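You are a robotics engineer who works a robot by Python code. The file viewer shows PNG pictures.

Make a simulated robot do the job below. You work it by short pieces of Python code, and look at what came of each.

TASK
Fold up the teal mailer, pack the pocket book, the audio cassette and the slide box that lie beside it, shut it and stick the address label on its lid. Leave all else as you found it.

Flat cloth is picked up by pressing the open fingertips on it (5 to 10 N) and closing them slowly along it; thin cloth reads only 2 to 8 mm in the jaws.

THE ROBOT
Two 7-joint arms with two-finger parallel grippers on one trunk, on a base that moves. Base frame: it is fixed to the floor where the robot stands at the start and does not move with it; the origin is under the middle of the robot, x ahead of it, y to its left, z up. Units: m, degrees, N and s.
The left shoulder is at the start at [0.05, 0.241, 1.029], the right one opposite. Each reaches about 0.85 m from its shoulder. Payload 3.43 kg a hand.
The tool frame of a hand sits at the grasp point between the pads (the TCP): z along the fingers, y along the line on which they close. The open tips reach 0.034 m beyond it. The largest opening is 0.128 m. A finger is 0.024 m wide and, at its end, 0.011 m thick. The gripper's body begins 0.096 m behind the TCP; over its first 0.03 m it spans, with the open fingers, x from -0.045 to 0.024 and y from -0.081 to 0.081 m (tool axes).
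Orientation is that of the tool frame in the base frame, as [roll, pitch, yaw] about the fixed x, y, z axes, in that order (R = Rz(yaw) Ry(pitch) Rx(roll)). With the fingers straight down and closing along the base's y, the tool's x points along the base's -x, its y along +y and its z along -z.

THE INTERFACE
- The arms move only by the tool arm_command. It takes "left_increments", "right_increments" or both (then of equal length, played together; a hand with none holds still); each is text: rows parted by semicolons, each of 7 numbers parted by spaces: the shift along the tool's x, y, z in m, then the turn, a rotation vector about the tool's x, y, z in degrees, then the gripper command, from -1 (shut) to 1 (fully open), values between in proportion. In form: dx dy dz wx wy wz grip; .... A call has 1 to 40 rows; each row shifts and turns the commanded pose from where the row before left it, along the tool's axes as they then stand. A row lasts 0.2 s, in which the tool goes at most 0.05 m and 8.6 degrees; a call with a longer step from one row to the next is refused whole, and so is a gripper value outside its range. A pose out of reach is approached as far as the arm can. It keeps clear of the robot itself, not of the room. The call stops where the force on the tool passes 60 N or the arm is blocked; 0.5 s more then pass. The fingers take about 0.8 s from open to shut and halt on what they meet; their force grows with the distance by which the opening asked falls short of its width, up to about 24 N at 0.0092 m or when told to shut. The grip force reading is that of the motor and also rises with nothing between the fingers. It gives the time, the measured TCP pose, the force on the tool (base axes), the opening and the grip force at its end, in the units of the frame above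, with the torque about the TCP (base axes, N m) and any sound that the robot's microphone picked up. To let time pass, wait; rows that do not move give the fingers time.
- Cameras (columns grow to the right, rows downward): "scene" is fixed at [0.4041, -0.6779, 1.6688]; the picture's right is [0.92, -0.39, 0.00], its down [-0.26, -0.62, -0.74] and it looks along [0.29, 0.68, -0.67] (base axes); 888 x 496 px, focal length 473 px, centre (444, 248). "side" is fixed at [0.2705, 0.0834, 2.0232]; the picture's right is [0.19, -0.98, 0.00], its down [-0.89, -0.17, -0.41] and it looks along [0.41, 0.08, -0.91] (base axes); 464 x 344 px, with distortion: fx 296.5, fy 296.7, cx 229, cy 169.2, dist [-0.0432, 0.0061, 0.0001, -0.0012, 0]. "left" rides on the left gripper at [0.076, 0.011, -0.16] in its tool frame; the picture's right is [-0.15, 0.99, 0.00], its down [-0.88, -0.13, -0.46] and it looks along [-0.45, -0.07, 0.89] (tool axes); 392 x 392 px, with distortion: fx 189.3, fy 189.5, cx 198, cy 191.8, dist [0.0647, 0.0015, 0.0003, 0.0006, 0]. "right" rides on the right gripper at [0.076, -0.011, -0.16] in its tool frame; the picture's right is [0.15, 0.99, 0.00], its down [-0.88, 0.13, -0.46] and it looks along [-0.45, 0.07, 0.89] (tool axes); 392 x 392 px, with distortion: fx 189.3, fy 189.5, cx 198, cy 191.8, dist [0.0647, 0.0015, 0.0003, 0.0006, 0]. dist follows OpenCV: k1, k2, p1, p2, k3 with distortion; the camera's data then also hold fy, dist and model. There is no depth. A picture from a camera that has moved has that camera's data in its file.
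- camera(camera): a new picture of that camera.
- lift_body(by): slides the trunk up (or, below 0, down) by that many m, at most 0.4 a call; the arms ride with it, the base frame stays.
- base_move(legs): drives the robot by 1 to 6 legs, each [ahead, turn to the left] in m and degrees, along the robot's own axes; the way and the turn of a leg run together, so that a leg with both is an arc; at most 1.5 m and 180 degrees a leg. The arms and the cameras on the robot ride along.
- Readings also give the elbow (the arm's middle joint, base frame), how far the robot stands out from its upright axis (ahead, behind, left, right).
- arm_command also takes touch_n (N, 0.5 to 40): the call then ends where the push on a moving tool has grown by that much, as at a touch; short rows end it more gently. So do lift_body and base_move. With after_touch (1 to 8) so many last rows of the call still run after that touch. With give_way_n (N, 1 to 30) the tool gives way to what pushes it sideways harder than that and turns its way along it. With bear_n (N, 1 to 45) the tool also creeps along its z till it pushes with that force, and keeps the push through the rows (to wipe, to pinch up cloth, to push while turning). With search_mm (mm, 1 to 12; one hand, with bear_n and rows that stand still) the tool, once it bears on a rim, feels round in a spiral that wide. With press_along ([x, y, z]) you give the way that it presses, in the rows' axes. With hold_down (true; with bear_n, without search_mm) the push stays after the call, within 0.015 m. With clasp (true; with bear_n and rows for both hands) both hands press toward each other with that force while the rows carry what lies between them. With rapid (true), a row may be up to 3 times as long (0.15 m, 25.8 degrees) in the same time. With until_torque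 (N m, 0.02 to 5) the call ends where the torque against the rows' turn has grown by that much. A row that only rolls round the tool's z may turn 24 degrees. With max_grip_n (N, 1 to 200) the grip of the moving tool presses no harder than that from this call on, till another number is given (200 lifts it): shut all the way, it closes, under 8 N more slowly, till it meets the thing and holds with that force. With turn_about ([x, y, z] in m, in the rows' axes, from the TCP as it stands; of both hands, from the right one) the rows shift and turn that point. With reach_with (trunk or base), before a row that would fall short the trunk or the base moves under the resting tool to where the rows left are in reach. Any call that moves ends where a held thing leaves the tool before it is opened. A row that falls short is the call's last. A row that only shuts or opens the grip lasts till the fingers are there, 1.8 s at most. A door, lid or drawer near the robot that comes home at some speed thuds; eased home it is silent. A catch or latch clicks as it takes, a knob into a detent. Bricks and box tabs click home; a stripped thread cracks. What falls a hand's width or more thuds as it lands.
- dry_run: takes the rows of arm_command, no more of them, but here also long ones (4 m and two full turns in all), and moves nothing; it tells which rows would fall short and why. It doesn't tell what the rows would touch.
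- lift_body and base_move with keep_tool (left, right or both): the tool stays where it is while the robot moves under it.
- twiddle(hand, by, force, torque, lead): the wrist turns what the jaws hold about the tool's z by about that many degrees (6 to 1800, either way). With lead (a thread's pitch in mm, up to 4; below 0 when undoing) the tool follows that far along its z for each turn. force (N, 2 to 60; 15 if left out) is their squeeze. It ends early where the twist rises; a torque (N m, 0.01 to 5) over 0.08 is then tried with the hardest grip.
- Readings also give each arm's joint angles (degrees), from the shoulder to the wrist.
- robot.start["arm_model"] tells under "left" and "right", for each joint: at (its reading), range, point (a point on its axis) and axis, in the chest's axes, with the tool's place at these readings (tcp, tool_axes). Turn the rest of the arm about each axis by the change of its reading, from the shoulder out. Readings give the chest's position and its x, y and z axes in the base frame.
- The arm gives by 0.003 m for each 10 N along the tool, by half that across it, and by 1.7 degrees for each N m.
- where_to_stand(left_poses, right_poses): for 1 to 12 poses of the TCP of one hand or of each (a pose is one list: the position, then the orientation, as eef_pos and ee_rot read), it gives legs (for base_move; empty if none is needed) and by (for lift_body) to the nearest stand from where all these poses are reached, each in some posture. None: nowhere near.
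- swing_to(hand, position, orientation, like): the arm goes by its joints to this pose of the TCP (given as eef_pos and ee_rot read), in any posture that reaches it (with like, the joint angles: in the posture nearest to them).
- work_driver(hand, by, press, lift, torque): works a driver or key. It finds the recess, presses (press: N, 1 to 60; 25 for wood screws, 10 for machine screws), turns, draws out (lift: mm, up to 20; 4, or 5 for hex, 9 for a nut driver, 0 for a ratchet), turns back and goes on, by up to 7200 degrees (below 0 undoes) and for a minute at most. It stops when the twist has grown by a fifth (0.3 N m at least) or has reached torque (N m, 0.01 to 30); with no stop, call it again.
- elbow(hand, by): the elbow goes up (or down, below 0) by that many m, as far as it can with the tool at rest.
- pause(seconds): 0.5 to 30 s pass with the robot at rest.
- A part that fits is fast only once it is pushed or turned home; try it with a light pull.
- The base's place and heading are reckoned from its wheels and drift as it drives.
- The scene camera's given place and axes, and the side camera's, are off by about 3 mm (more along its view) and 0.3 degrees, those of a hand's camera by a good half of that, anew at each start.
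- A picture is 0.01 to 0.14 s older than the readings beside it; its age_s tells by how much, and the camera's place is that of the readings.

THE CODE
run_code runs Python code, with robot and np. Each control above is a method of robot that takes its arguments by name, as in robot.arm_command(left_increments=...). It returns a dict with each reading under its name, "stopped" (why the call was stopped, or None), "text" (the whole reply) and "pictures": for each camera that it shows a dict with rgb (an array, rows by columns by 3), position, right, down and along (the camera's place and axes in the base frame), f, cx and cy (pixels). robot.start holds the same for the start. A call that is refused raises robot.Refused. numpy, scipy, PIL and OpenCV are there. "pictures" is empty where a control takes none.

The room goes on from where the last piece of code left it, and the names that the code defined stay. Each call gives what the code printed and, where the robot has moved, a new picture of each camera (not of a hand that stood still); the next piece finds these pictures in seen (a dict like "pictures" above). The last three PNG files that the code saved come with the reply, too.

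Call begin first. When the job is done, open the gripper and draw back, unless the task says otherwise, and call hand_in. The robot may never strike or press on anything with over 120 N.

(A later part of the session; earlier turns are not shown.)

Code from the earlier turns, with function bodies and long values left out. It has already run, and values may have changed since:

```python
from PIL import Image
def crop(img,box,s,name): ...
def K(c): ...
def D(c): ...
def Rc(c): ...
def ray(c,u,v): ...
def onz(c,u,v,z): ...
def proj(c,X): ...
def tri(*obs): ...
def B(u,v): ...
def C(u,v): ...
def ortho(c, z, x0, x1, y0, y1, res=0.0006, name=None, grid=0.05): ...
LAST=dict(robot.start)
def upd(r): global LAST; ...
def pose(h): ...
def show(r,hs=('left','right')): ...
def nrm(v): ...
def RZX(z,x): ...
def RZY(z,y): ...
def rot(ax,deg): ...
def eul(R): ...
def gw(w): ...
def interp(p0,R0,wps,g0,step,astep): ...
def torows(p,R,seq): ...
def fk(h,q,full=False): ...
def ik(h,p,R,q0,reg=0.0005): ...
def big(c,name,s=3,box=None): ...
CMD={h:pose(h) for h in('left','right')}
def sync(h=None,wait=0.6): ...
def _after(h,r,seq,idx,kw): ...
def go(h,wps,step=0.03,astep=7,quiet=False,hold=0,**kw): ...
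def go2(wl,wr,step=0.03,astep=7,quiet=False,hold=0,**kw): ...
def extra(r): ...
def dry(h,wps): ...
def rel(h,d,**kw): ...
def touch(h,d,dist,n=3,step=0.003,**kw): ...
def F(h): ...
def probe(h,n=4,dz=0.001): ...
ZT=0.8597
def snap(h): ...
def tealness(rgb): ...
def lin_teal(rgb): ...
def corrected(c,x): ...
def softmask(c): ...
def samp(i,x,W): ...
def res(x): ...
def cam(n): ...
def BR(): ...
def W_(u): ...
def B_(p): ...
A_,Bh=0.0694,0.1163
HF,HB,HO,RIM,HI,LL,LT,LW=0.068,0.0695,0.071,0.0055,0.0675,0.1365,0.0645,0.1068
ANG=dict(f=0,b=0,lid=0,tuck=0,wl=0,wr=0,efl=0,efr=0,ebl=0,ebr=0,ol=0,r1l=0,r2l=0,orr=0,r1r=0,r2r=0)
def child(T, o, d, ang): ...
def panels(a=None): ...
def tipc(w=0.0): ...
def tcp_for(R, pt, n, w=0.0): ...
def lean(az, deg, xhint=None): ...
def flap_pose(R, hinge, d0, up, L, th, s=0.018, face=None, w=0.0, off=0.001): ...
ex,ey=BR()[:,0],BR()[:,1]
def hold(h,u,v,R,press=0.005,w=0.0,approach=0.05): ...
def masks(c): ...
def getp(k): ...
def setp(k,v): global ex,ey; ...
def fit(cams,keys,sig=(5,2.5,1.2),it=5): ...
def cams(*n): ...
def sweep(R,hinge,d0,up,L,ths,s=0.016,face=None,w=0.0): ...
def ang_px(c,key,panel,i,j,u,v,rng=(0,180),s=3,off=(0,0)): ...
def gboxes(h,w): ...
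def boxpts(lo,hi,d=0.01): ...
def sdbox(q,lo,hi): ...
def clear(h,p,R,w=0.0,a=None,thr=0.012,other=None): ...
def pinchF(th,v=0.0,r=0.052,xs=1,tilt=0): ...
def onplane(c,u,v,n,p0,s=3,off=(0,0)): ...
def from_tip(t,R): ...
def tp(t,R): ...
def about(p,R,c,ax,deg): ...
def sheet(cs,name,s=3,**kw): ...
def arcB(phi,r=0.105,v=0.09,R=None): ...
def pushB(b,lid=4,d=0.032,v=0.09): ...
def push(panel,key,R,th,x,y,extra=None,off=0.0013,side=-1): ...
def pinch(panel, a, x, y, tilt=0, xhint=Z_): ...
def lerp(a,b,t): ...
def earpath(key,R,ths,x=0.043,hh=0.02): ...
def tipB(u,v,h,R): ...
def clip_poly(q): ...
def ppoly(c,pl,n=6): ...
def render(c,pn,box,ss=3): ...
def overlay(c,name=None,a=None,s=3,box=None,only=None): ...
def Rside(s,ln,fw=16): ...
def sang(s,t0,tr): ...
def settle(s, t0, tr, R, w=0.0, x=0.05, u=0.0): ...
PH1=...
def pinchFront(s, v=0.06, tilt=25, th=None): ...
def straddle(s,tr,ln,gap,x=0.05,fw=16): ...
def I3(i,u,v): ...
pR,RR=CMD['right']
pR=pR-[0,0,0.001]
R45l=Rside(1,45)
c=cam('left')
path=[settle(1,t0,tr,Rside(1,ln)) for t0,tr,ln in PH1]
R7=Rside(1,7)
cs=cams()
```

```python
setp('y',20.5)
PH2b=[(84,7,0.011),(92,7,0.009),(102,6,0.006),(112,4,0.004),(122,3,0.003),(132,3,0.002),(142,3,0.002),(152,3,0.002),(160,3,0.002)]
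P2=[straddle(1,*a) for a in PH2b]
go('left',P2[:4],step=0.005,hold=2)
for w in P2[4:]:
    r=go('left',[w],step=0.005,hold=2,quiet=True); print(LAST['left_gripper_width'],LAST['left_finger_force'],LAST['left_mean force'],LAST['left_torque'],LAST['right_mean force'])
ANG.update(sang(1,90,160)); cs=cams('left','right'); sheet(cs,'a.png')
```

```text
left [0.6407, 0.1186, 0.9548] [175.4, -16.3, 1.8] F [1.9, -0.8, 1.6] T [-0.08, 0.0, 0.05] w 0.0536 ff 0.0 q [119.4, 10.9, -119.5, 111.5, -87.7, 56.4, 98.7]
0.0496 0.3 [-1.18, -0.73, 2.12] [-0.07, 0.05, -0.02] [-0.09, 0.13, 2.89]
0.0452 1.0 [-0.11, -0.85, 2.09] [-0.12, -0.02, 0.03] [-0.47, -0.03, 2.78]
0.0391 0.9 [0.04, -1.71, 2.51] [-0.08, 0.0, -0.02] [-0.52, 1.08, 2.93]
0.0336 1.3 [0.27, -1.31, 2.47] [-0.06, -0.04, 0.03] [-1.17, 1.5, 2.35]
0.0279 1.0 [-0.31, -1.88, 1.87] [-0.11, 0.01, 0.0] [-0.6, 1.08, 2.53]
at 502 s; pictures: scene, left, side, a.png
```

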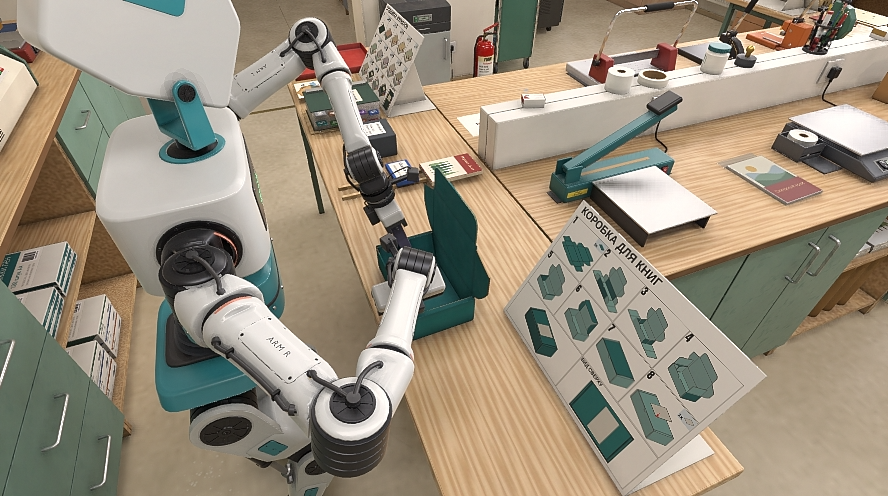

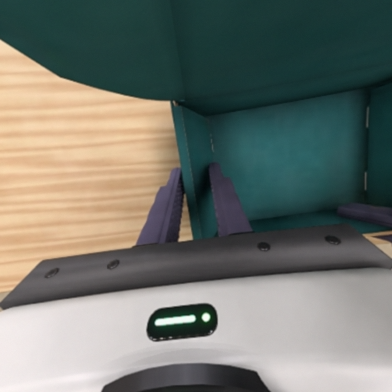

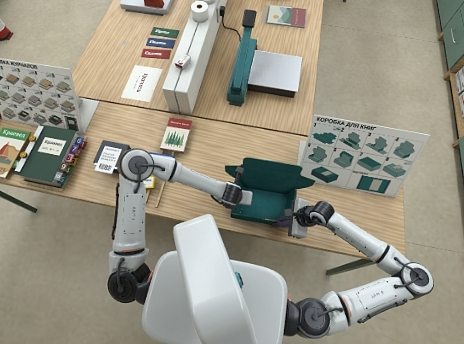

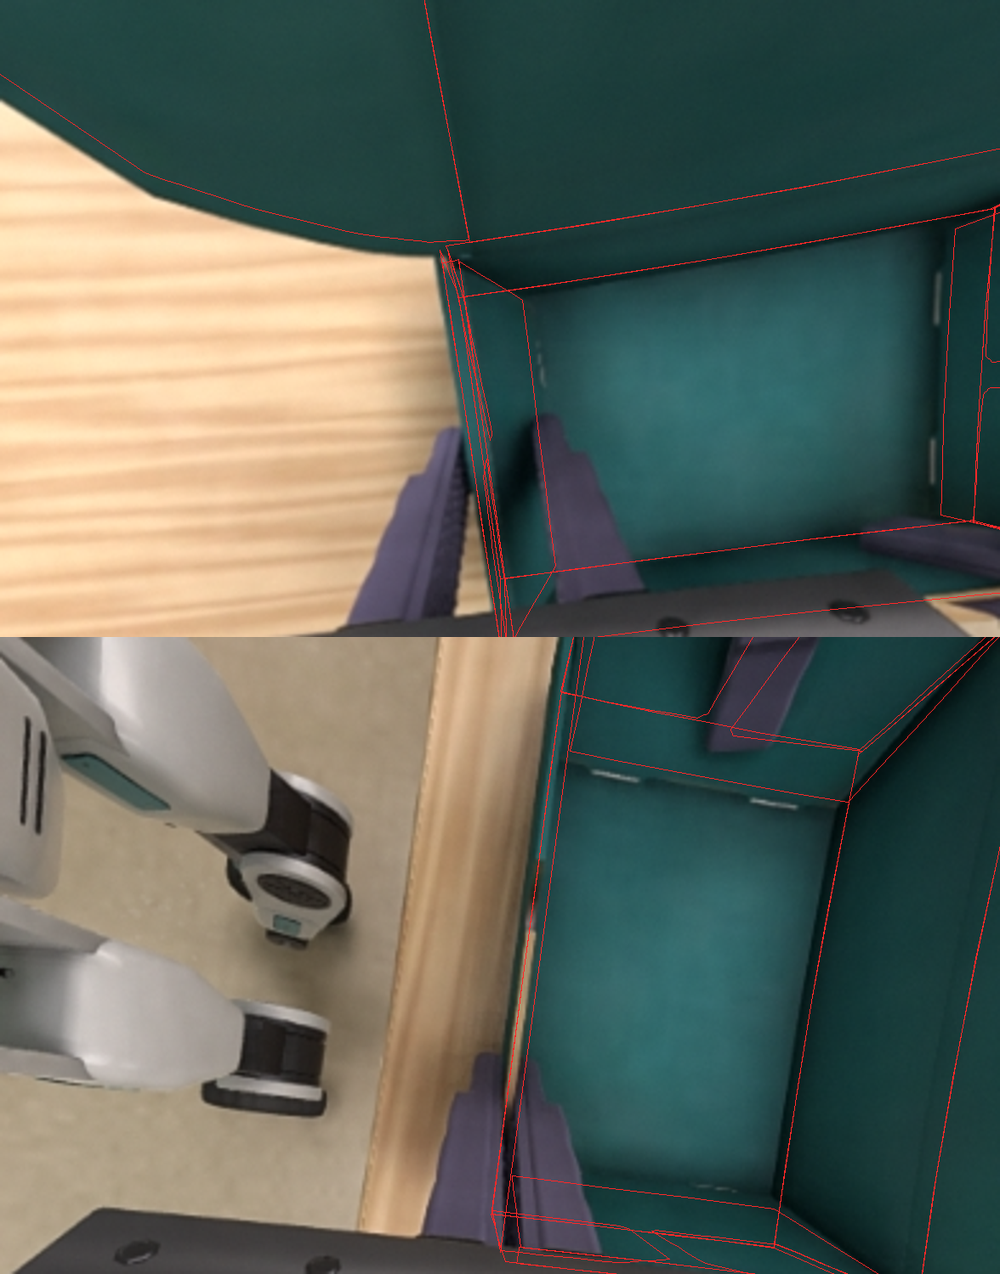

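```python
import inspect
print(HF,HB,HO,RIM,HI,LL,LW,LT)
cl=cam('left'); cr=cam('right'); cs=cam('scene'); cd=cam('side')
big(cl,'a.png',3); big(cr,'b.png',3); big(cs,'c.png',4,(330,100,680,380))
```

```text
0.068 0.0695 0.071 0.0055 0.0675 0.1365 0.1068 0.0645
at 502 s; pictures: a.png, b.png, c.png
```

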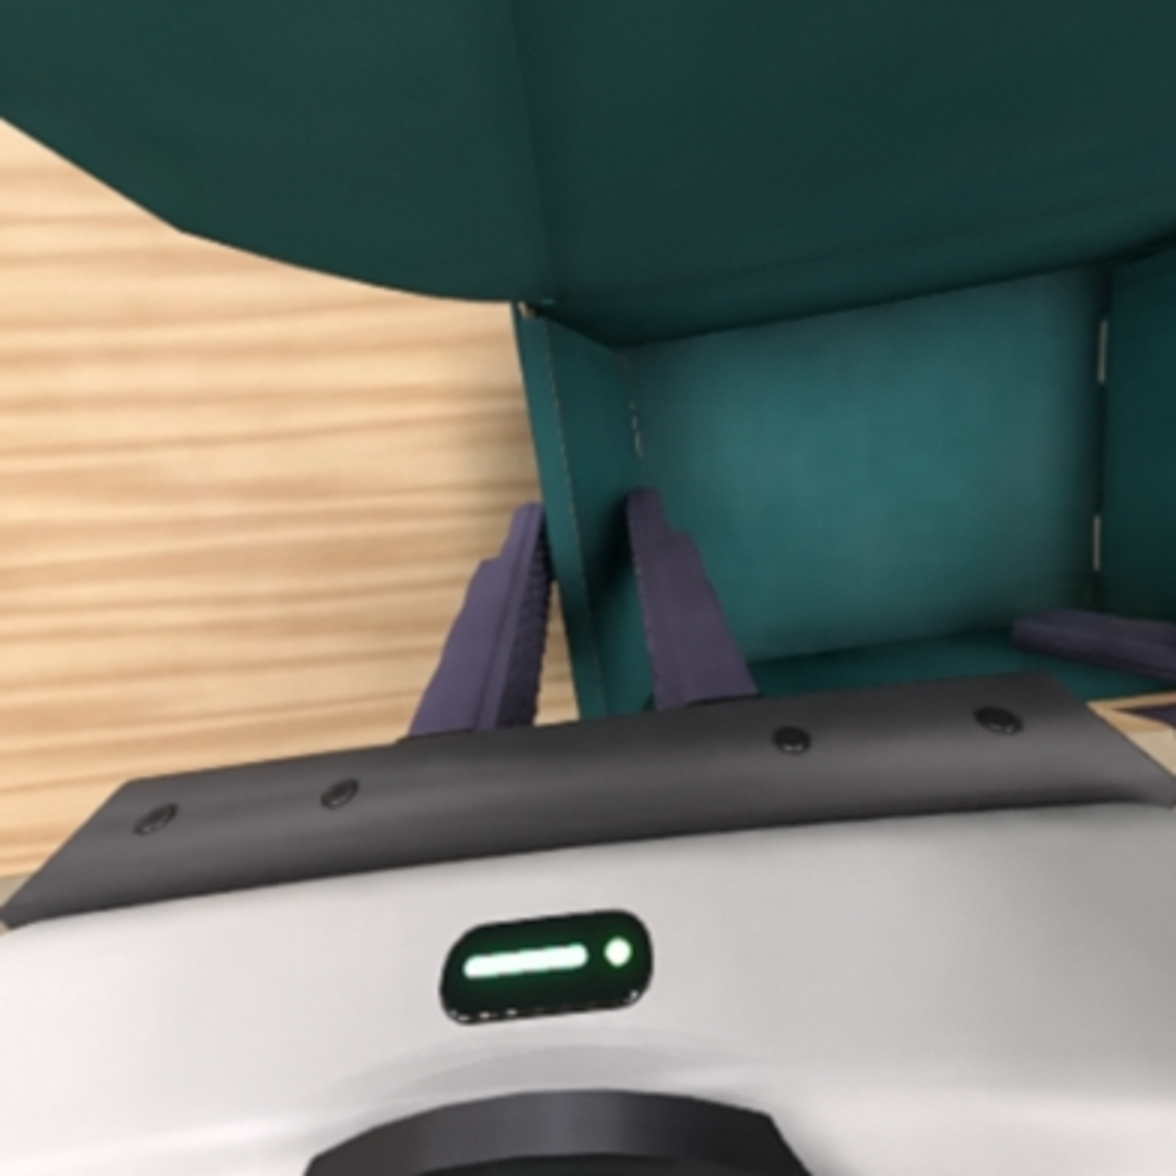

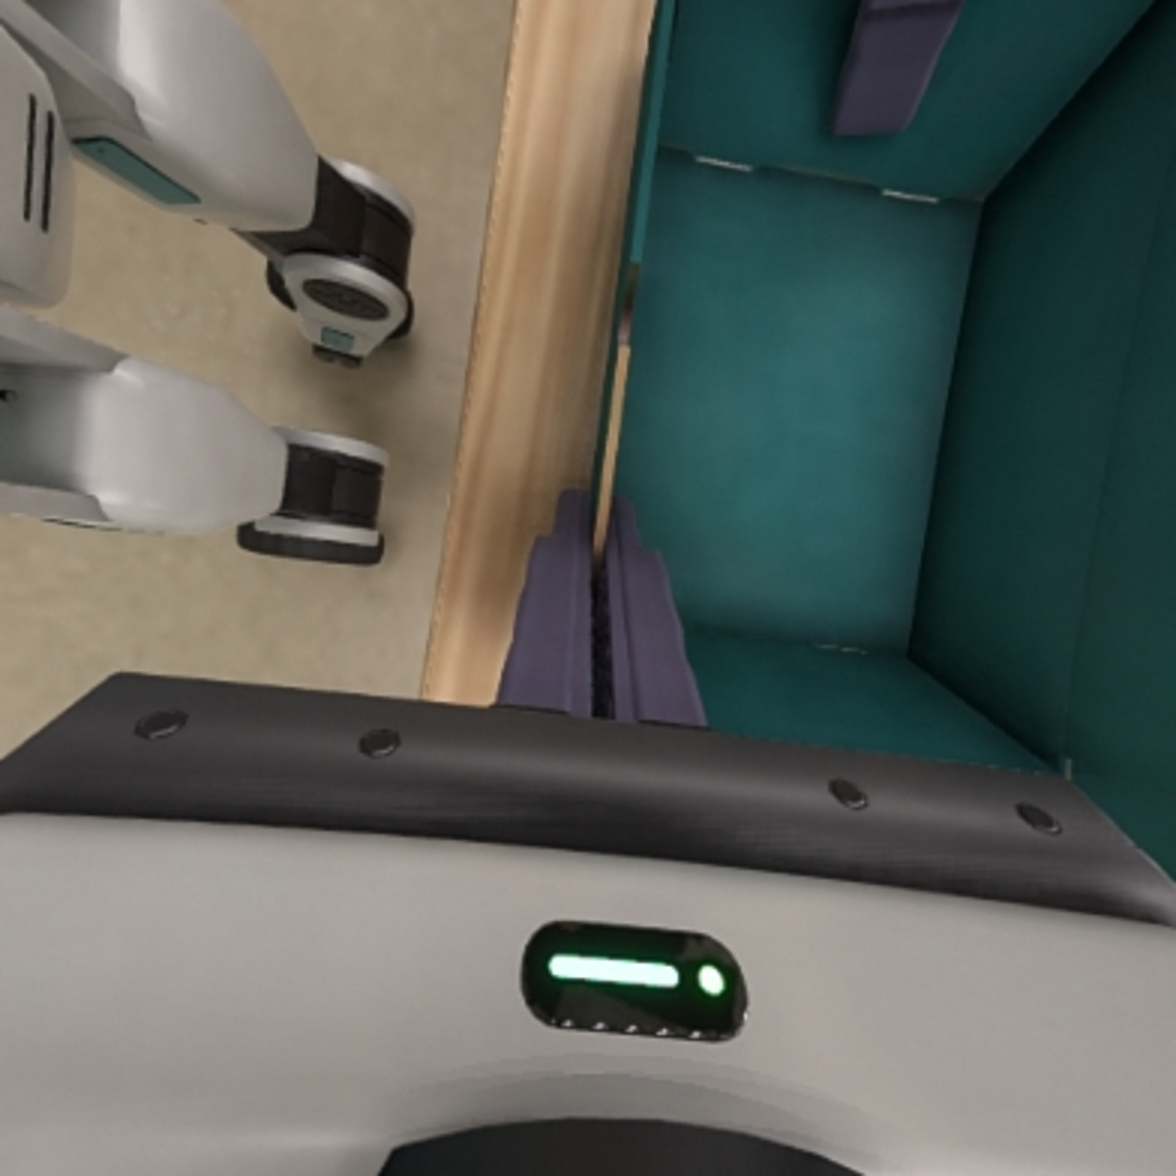

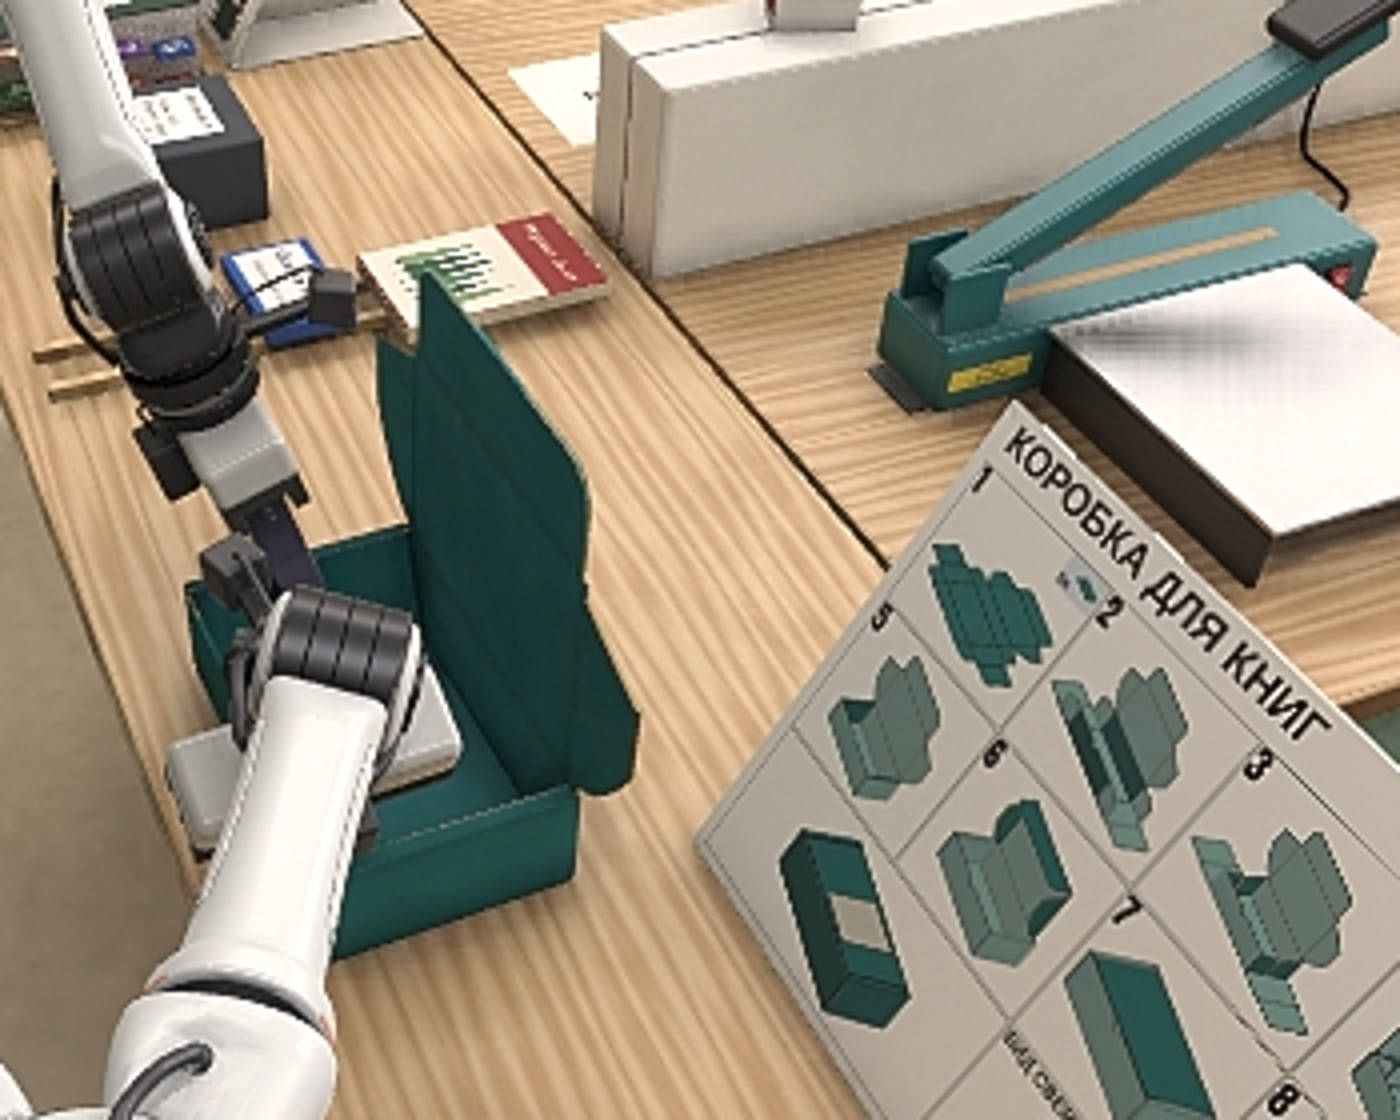

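```python
def tipinfo(h='left'):
    p,R=pose(h); w=LAST[h+'_gripper_width']
    a=B_(p+R@np.array([0,w/2,0.034])); b=B_(p+R@np.array([0,-w/2,0.034]))
    print('w',w,'tips',np.round(a*1000,1),np.round(b*1000,1),'F',LAST[h+'_force'],'T',LAST[h+'_torque'],'ff',LAST[h+'_finger_force'])
upd(robot.pause(seconds=0.5)); tipinfo('left'); tipinfo('right')
c0=cam('right')
p,R=CMD['left']
r=go('left',[(p+ey*0.003,R,gw(0.020))],hold=4); tipinfo()
c1=cam('right')
def strip(cs,name,box,s=8):
    ims=[Image.fromarray(np.clip(c['rgb'].astype(float)*1.8,0,255).astype(np.uint8)).crop(box) for c in cs]
    ims=[i.resize((i.width*s,i.height*s),Image.BICUBIC) for i in ims]
    S_=Image.new('RGB',(ims[0].width,sum(i.height for i in ims))); y=0
    for i in ims: S_.paste(i,(0,y)); y+=i.height
    S_.thumbnail((1800,1800)); S_.save(name)
strip([c0,c1],'a.png',(205,20,345,85),10)
```

```text
w 0.0279 tips [ 0.2 93.9 31.1] [  0.1 121.8  29.5] F [-1.0, -1.2, 0.9] T [-0.07, 0.1, -0.02] ff 0.1
w 0.0028 tips [-71.  -55.5  20.6] [-73.8 -55.5  20.5] F [-0.3, 1.8, 2.1] T [0.01, 0.0, 0.12] ff 24.0
left [0.6403, 0.1335, 0.9214] [176.1, -15.9, 1.6] F [-0.5, -3.1, 0.7] T [-0.19, 0.01, -0.01] w 0.0228 ff 6.3 q [116.4, 11.1, -122.9, 112.5, -92.7, 54.3, 101.0]
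w 0.0228 tips [ 0.8 99.6 28.8] [  0.7 122.3  27.3] F [-0.5, -3.1, 0.7] T [-0.19, 0.01, -0.01] ff 6.3
at 503 s; pictures: scene, left, side, a.png
```

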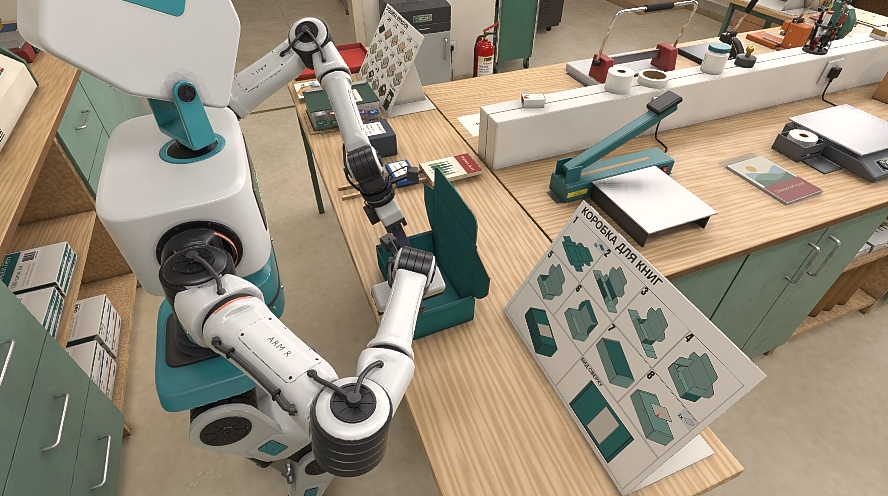

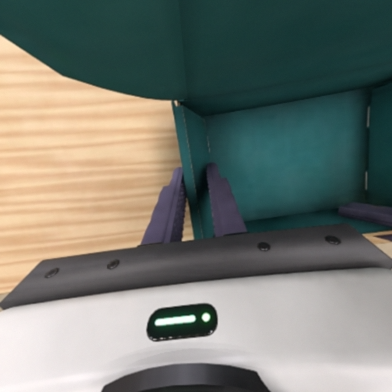

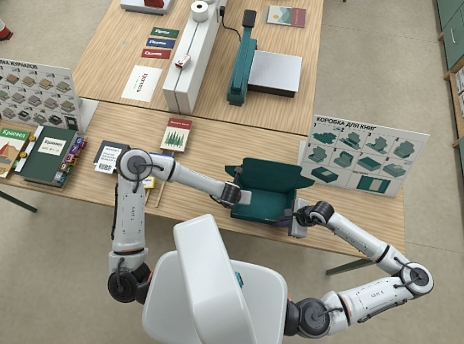

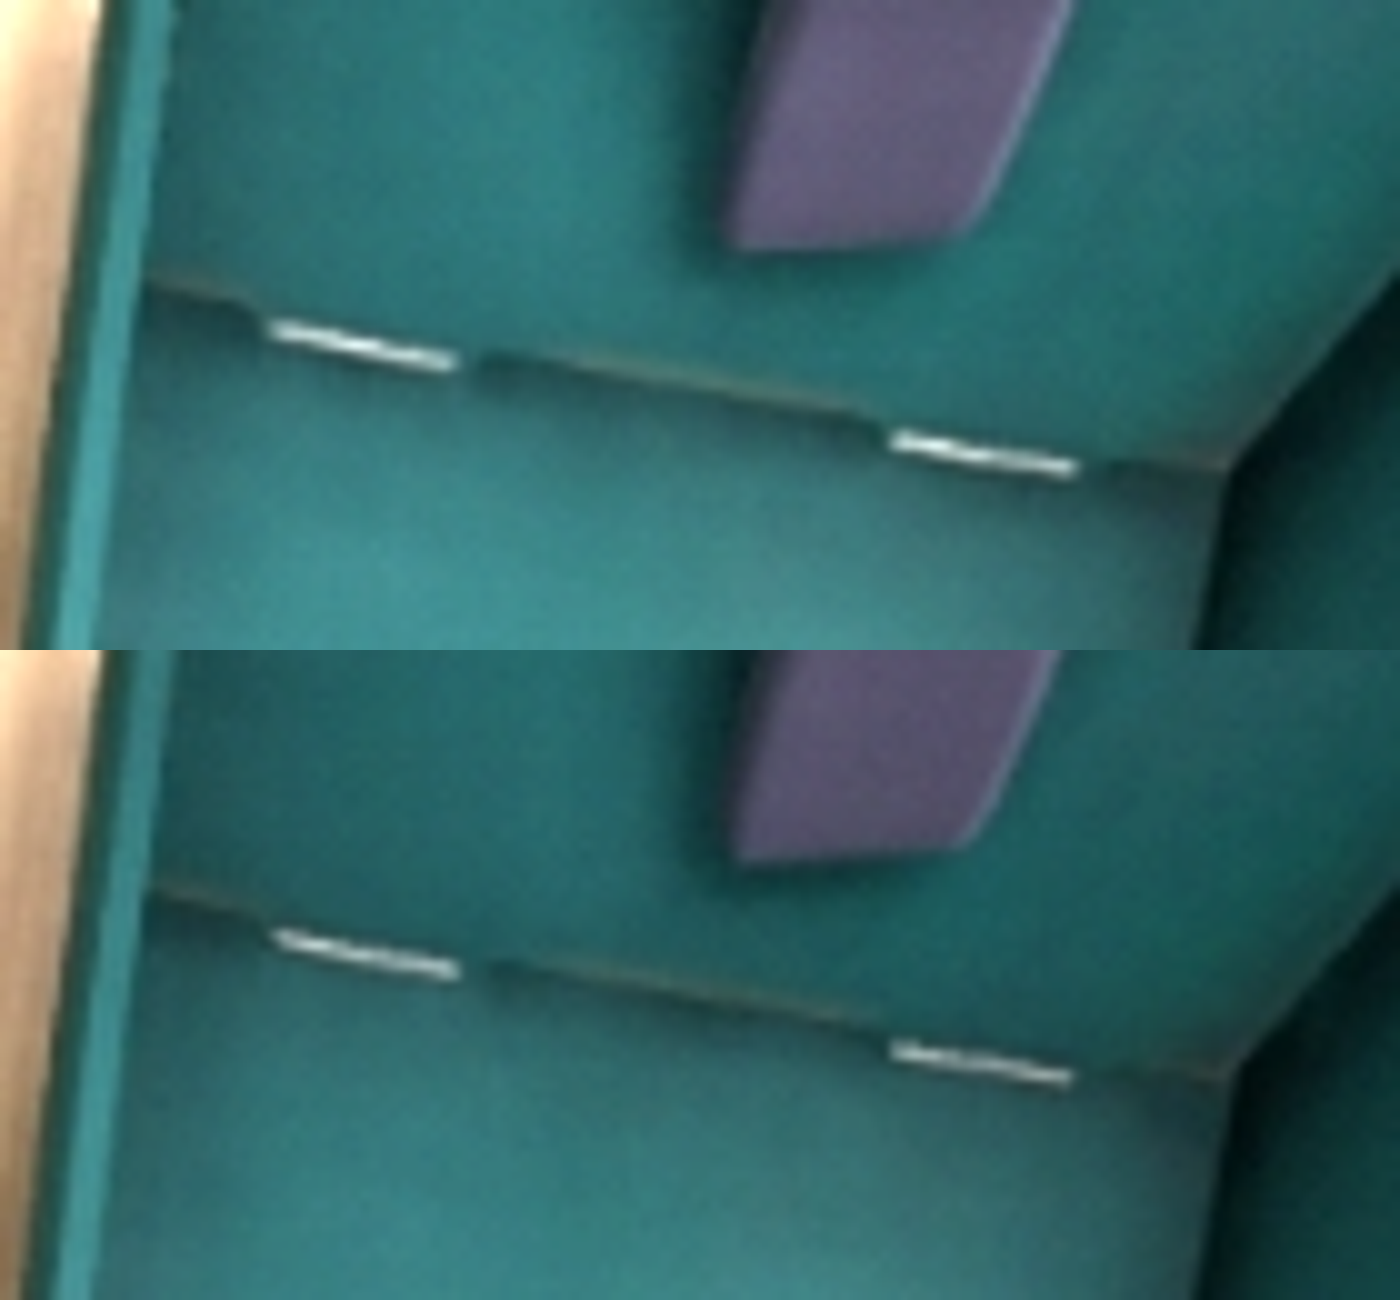

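```python
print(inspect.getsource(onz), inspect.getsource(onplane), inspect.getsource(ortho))
cl=cam('left'); cr=cam('right')
ANG.update(r1l=81.5,r2l=81.5,r1r=81.5,r2r=81.5)
overlay(cl,'a.png',s=6,box=(140,70,392,250)); overlay(cr,'b.png',s=6,box=(170,0,392,260))
for uv in [(205+365/10,20+(950-650)/10),(205+985/10,20+(1062-650)/10)]:
    print(np.round(B_(onz(cr,uv,ZT+0.0035))*1000,1))
```

```text
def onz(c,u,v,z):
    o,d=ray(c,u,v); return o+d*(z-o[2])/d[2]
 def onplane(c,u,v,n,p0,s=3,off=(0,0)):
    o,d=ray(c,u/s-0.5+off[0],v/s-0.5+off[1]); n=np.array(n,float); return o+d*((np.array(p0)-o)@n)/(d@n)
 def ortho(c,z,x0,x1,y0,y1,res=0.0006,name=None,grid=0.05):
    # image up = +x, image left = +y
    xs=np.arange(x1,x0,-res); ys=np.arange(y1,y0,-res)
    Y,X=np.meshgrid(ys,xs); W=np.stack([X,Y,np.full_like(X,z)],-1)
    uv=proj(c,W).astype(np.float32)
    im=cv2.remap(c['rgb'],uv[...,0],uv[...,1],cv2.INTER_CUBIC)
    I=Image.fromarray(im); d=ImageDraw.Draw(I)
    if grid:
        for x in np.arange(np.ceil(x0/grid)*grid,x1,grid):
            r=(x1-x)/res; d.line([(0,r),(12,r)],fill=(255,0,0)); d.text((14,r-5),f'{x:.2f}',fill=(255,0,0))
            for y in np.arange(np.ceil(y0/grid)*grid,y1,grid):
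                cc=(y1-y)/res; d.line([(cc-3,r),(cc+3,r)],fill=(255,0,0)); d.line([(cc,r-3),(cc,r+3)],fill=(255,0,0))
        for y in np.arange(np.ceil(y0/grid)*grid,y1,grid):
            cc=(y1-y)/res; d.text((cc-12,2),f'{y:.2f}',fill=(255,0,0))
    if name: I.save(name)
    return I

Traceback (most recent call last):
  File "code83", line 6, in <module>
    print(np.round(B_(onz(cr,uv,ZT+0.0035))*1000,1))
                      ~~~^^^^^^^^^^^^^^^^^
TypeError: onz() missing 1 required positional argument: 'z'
at 503 s; pictures: a.png, b.png
```

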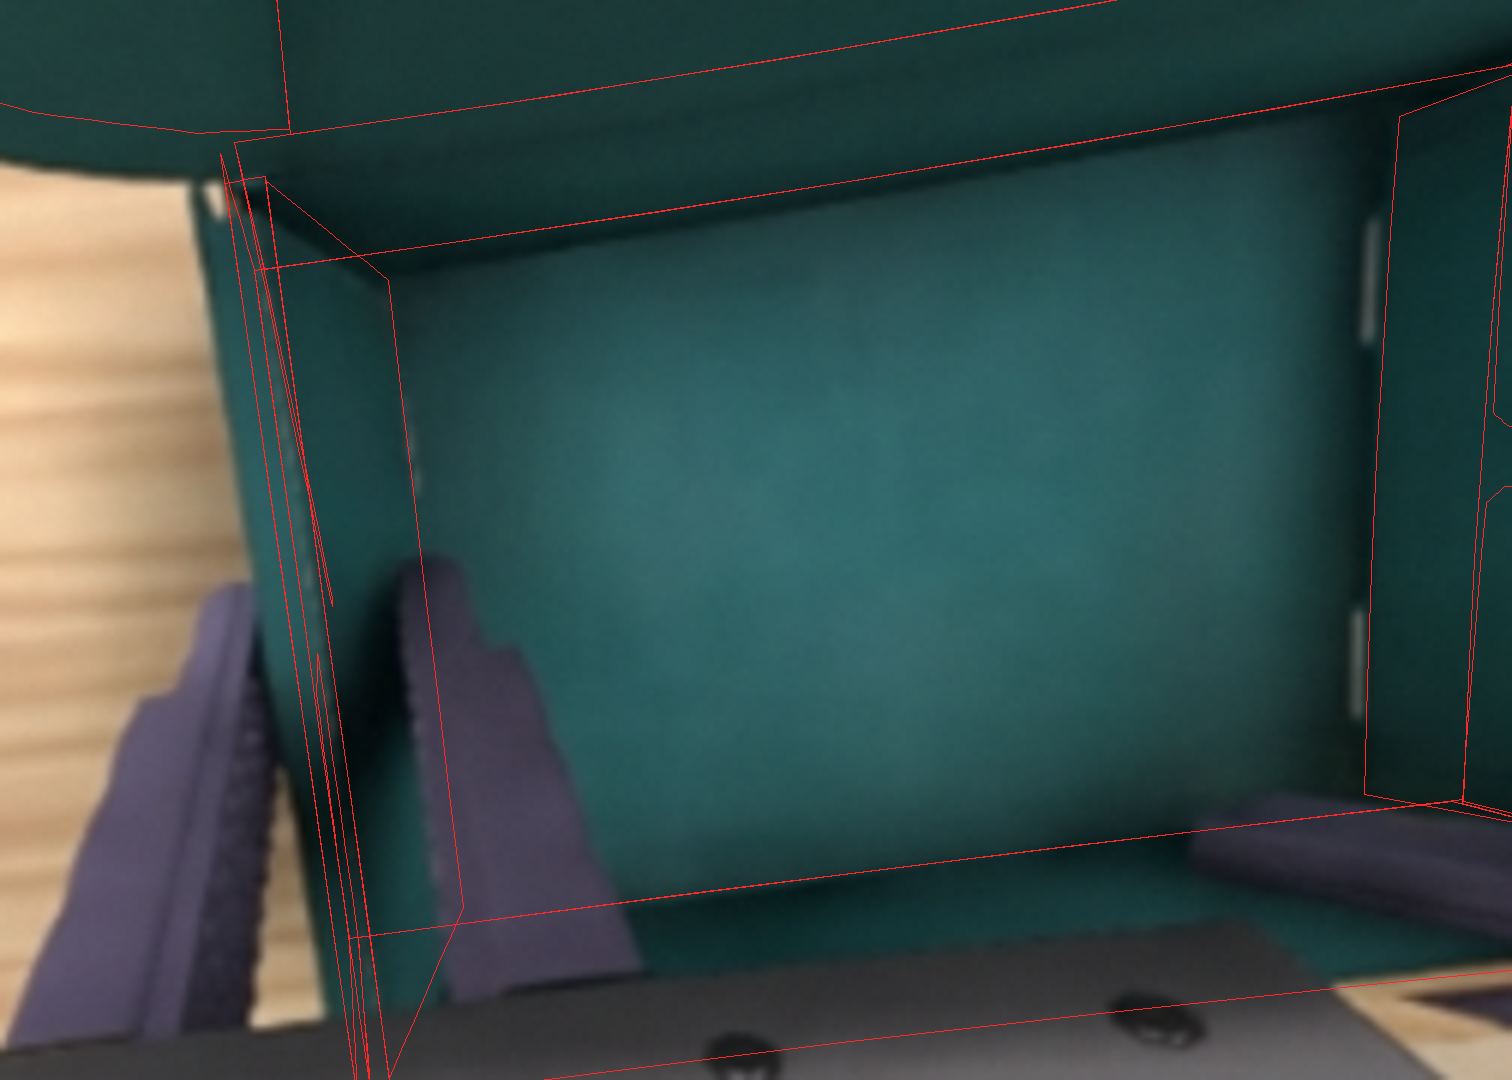

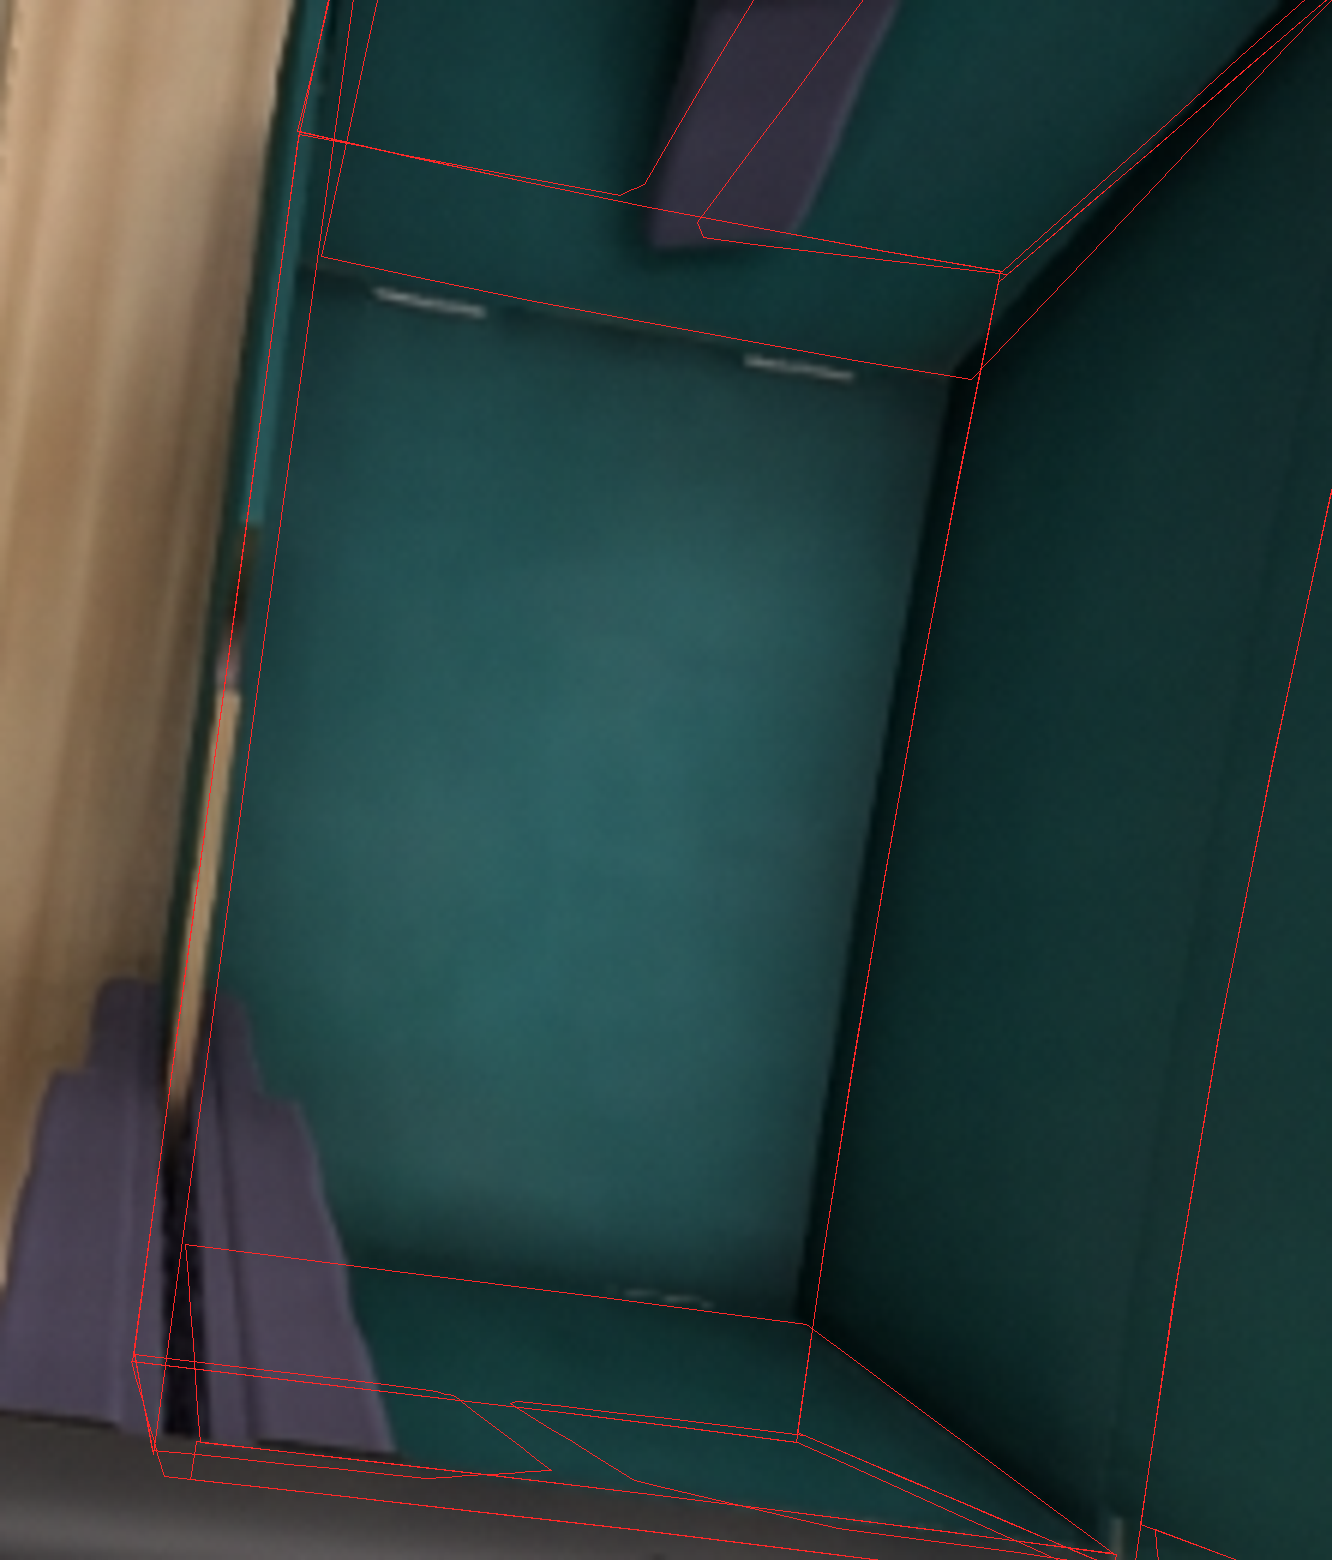

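```python
r=upd(robot.pause(seconds=25)); extra(r); tipinfo()
def sidepose(s,vo,h,w,ln,u=0.0,fw=16):
    # outer finger's inner face, at its tip, at (u, s*vo, h); opening w
    R=Rside(s,ln,fw); ko=-1 if (R[:,1]@ey)*s<0 else 1
    return W_([u,s*vo,h])-R@np.array([0,ko*w/2,0.034]),R
p,R=sidepose(1,0.1225,0.028,0.036,1.0,u=-0.001)
print(clear('left',*sidepose(1,0.1225,0.011,0.036,1.0,u=-0.001),0.036))
go('left',[(p,R,gw(0.036))],hold=4,quiet=True); tipinfo()
c0=cam('right')
p,R=sidepose(1,0.1225,0.0115,0.036,1.0,u=-0.001)
go('left',[(p,R)],step=0.003,touch_n=6,hold=2); tipinfo()
c1=cam('right'); strip([c0,c1],'a.png',(205,20,345,85),10)
```

```text
w 0.0225 tips [ 1.  99.9 28.8] [  0.9 122.4  27.4] F [-0.6, -3.1, 1.0] T [-0.15, 0.02, 0.05] ff 5.5
['floor/tip1:9', 'efl/tip-1:8', 'ol/tip-1:6', 'r1l/fin-1:7', 'r2l/tip1:5', 'table/tip1:9', 'table/tip-1:9']
w 0.0367 tips [-1.4 88.5 31.2] [ -1.7 125.2  30.5] F [1.2, 0.4, -0.8] T [-0.02, 0.02, 0.01] ff 0.1
left [0.6382, 0.1287, 0.907] [178.6, -16.2, 1.1] F [-0.2, -0.8, 1.0] T [-0.01, 0.02, -0.02] w 0.0367 ff 0.5 q [114.9, 7.6, -123.7, 110.6, -93.5, 55.7, 102.7]
w 0.0367 tips [-1.1 89.2 14.1] [ -1.4 125.9  13.2] F [-0.2, -0.8, 1.0] T [-0.01, 0.02, -0.02] ff 0.5
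at 531 s; pictures: scene, left, side, a.png
```

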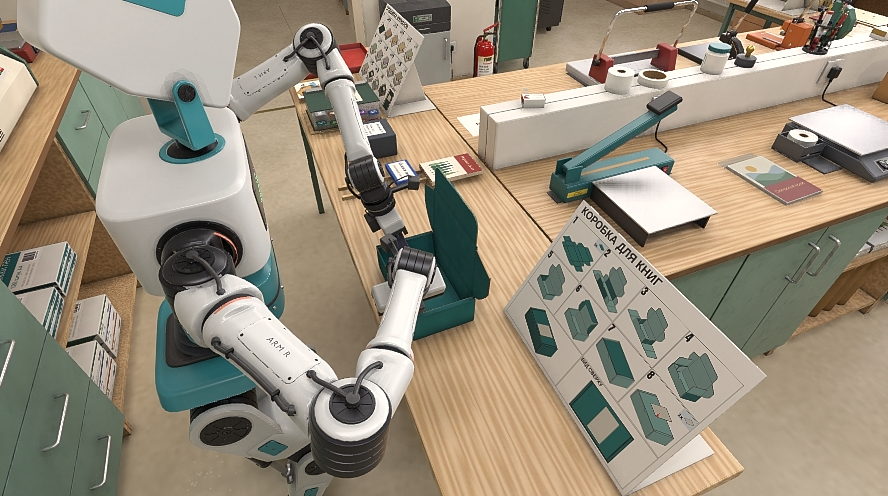

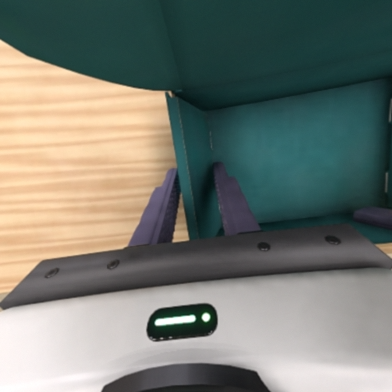

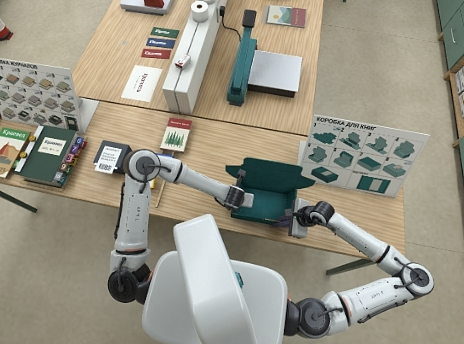

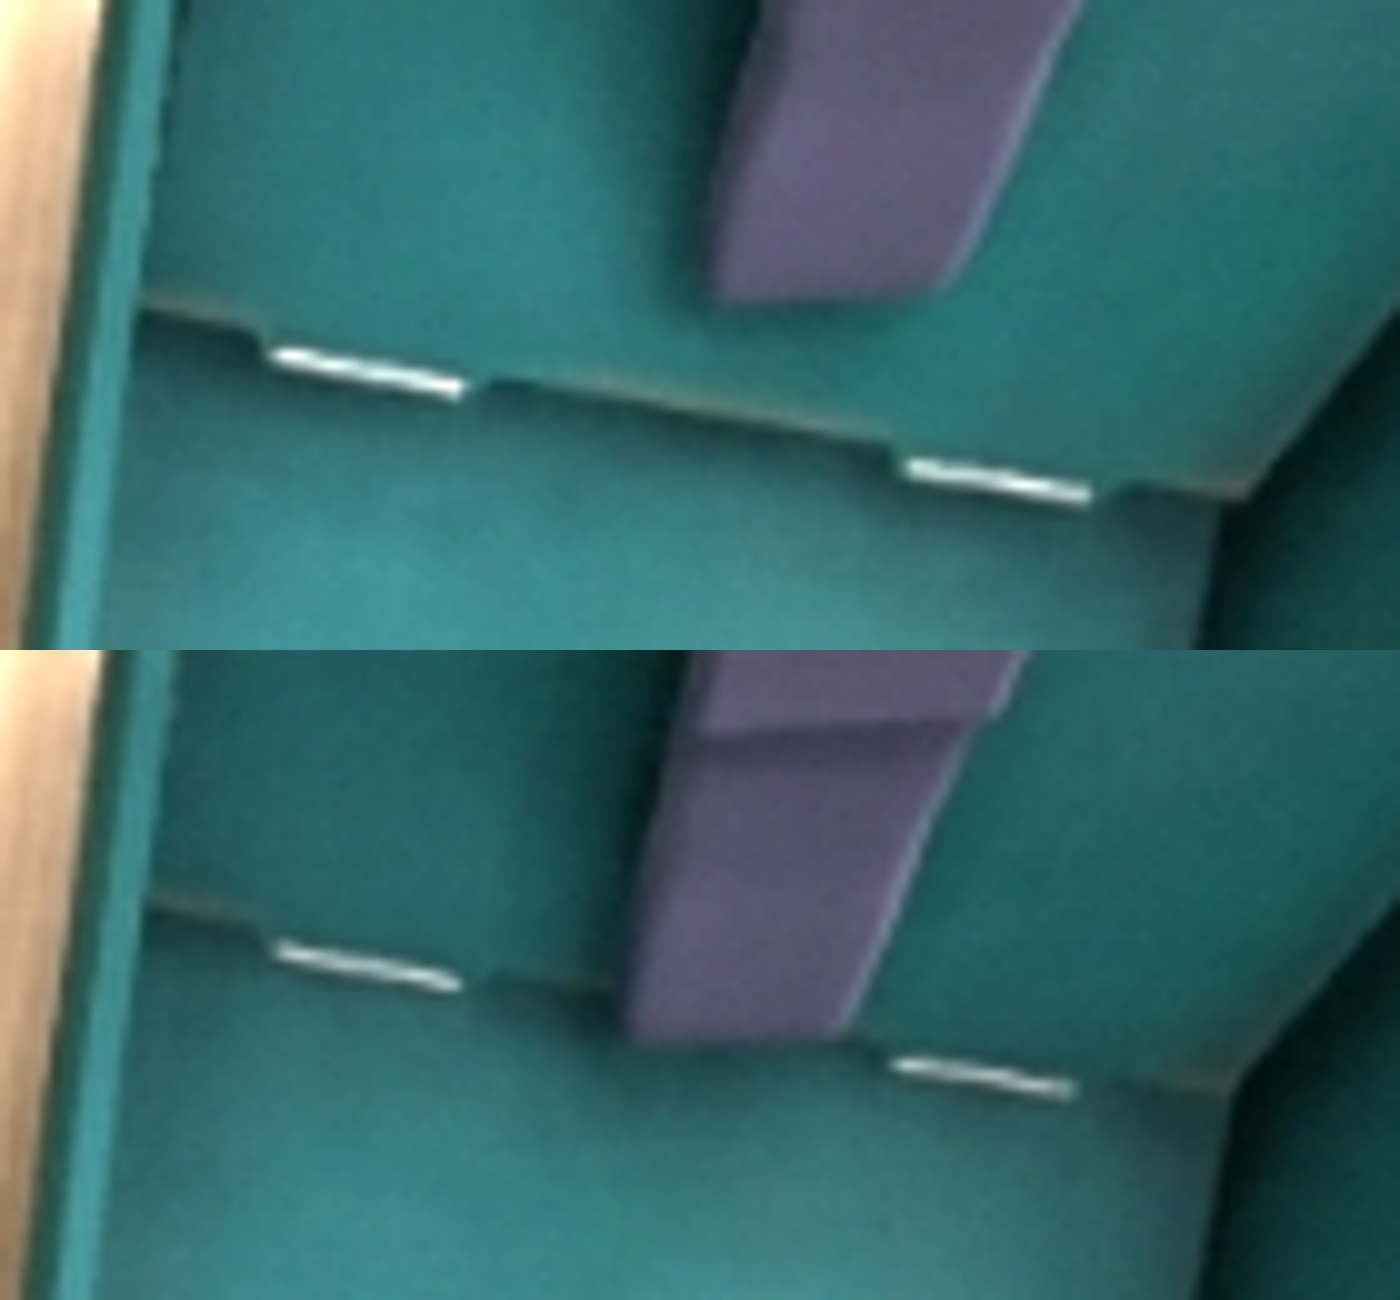

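```python
p,R=sidepose(1,0.119,0.0105,0.027,1.0,u=-0.001)
r=go('left',[(p,R,gw(0.027))],hold=3,quiet=True); tipinfo()
c0=cam('right')
p2,R=sidepose(1,0.119,0.0105,0.014,1.0,u=-0.001)
r=go('left',[(p,R,gw(0.018)),((p+p2)/2,R,gw(0.008)),(p2,R,-1)],hold=3,quiet=True); tipinfo(); print(r['text'])
c1=cam('right'); strip([c0,c1],'a.png',(205,10,345,75),10)
```

```text
w 0.0283 tips [-2.6 92.6 15. ] [ -2.7 120.9  14.3] F [-0.1, -4.1, -0.4] T [-0.13, 0.0, 0.01] ff 4.2
w 0.0152 tips [ -1.6 106.1  16. ] [ -1.6 121.2  15.4] F [-0.6, -2.4, 4.8] T [-0.31, 0.07, 0.14] ff 19.7
time: 534.0
left_eef_pos: [0.6377, 0.1353, 0.909]
left_ee_rot: [177.7, -16.4, 1.2]
left_force: [-0.6, -2.4, 4.8]
left_mean force: [-0.08, -3.59, 3.62]
left_torque: [-0.31, 0.07, 0.14]
left_gripper_width: 0.0152
left_finger_force: 19.7
left_joint angles: [115.0, 9.2, -124.0, 111.9, -94.7, 54.9, 102.8]
left_elbow: [0.5558, 0.3921, 1.3034]
right_eef_pos: [0.5774, -0.0497, 0.9115]
right_ee_rot: [178.3, -25.2, 91.4]
right_force: [0.4, 2.3, 2.3]
right_mean force: [0.31, 2.33, 2.88]
right_torque: [0.01, 0.0, 0.03]
right_gripper_width: 0.0028
right_finger_force: 24.0
right_joint angles: [84.6, 66.2, -96.0, 126.4, -85.5, 60.3, -34.2]
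right_elbow: [0.4105, -0.3992, 1.1647]
left joints allow a turn about the tool's z of: [270.0, -70.0]
trunk travel left (down, up): [-0.353, 0.048]
robot x, y, heading: [0.219, 0.1161, -0.3]
stands out: [0.466, 0.28, 0.34, 0.579]
chest position: [0.2177, 0.1166, 1.1814]
chest axes: [[1.0, -0.0012, 0.0005], [0.0012, 1.0, 0.0], [-0.0005, 0.0, 1.0]]
at 534 s; pictures: scene, left, side, a.png
```

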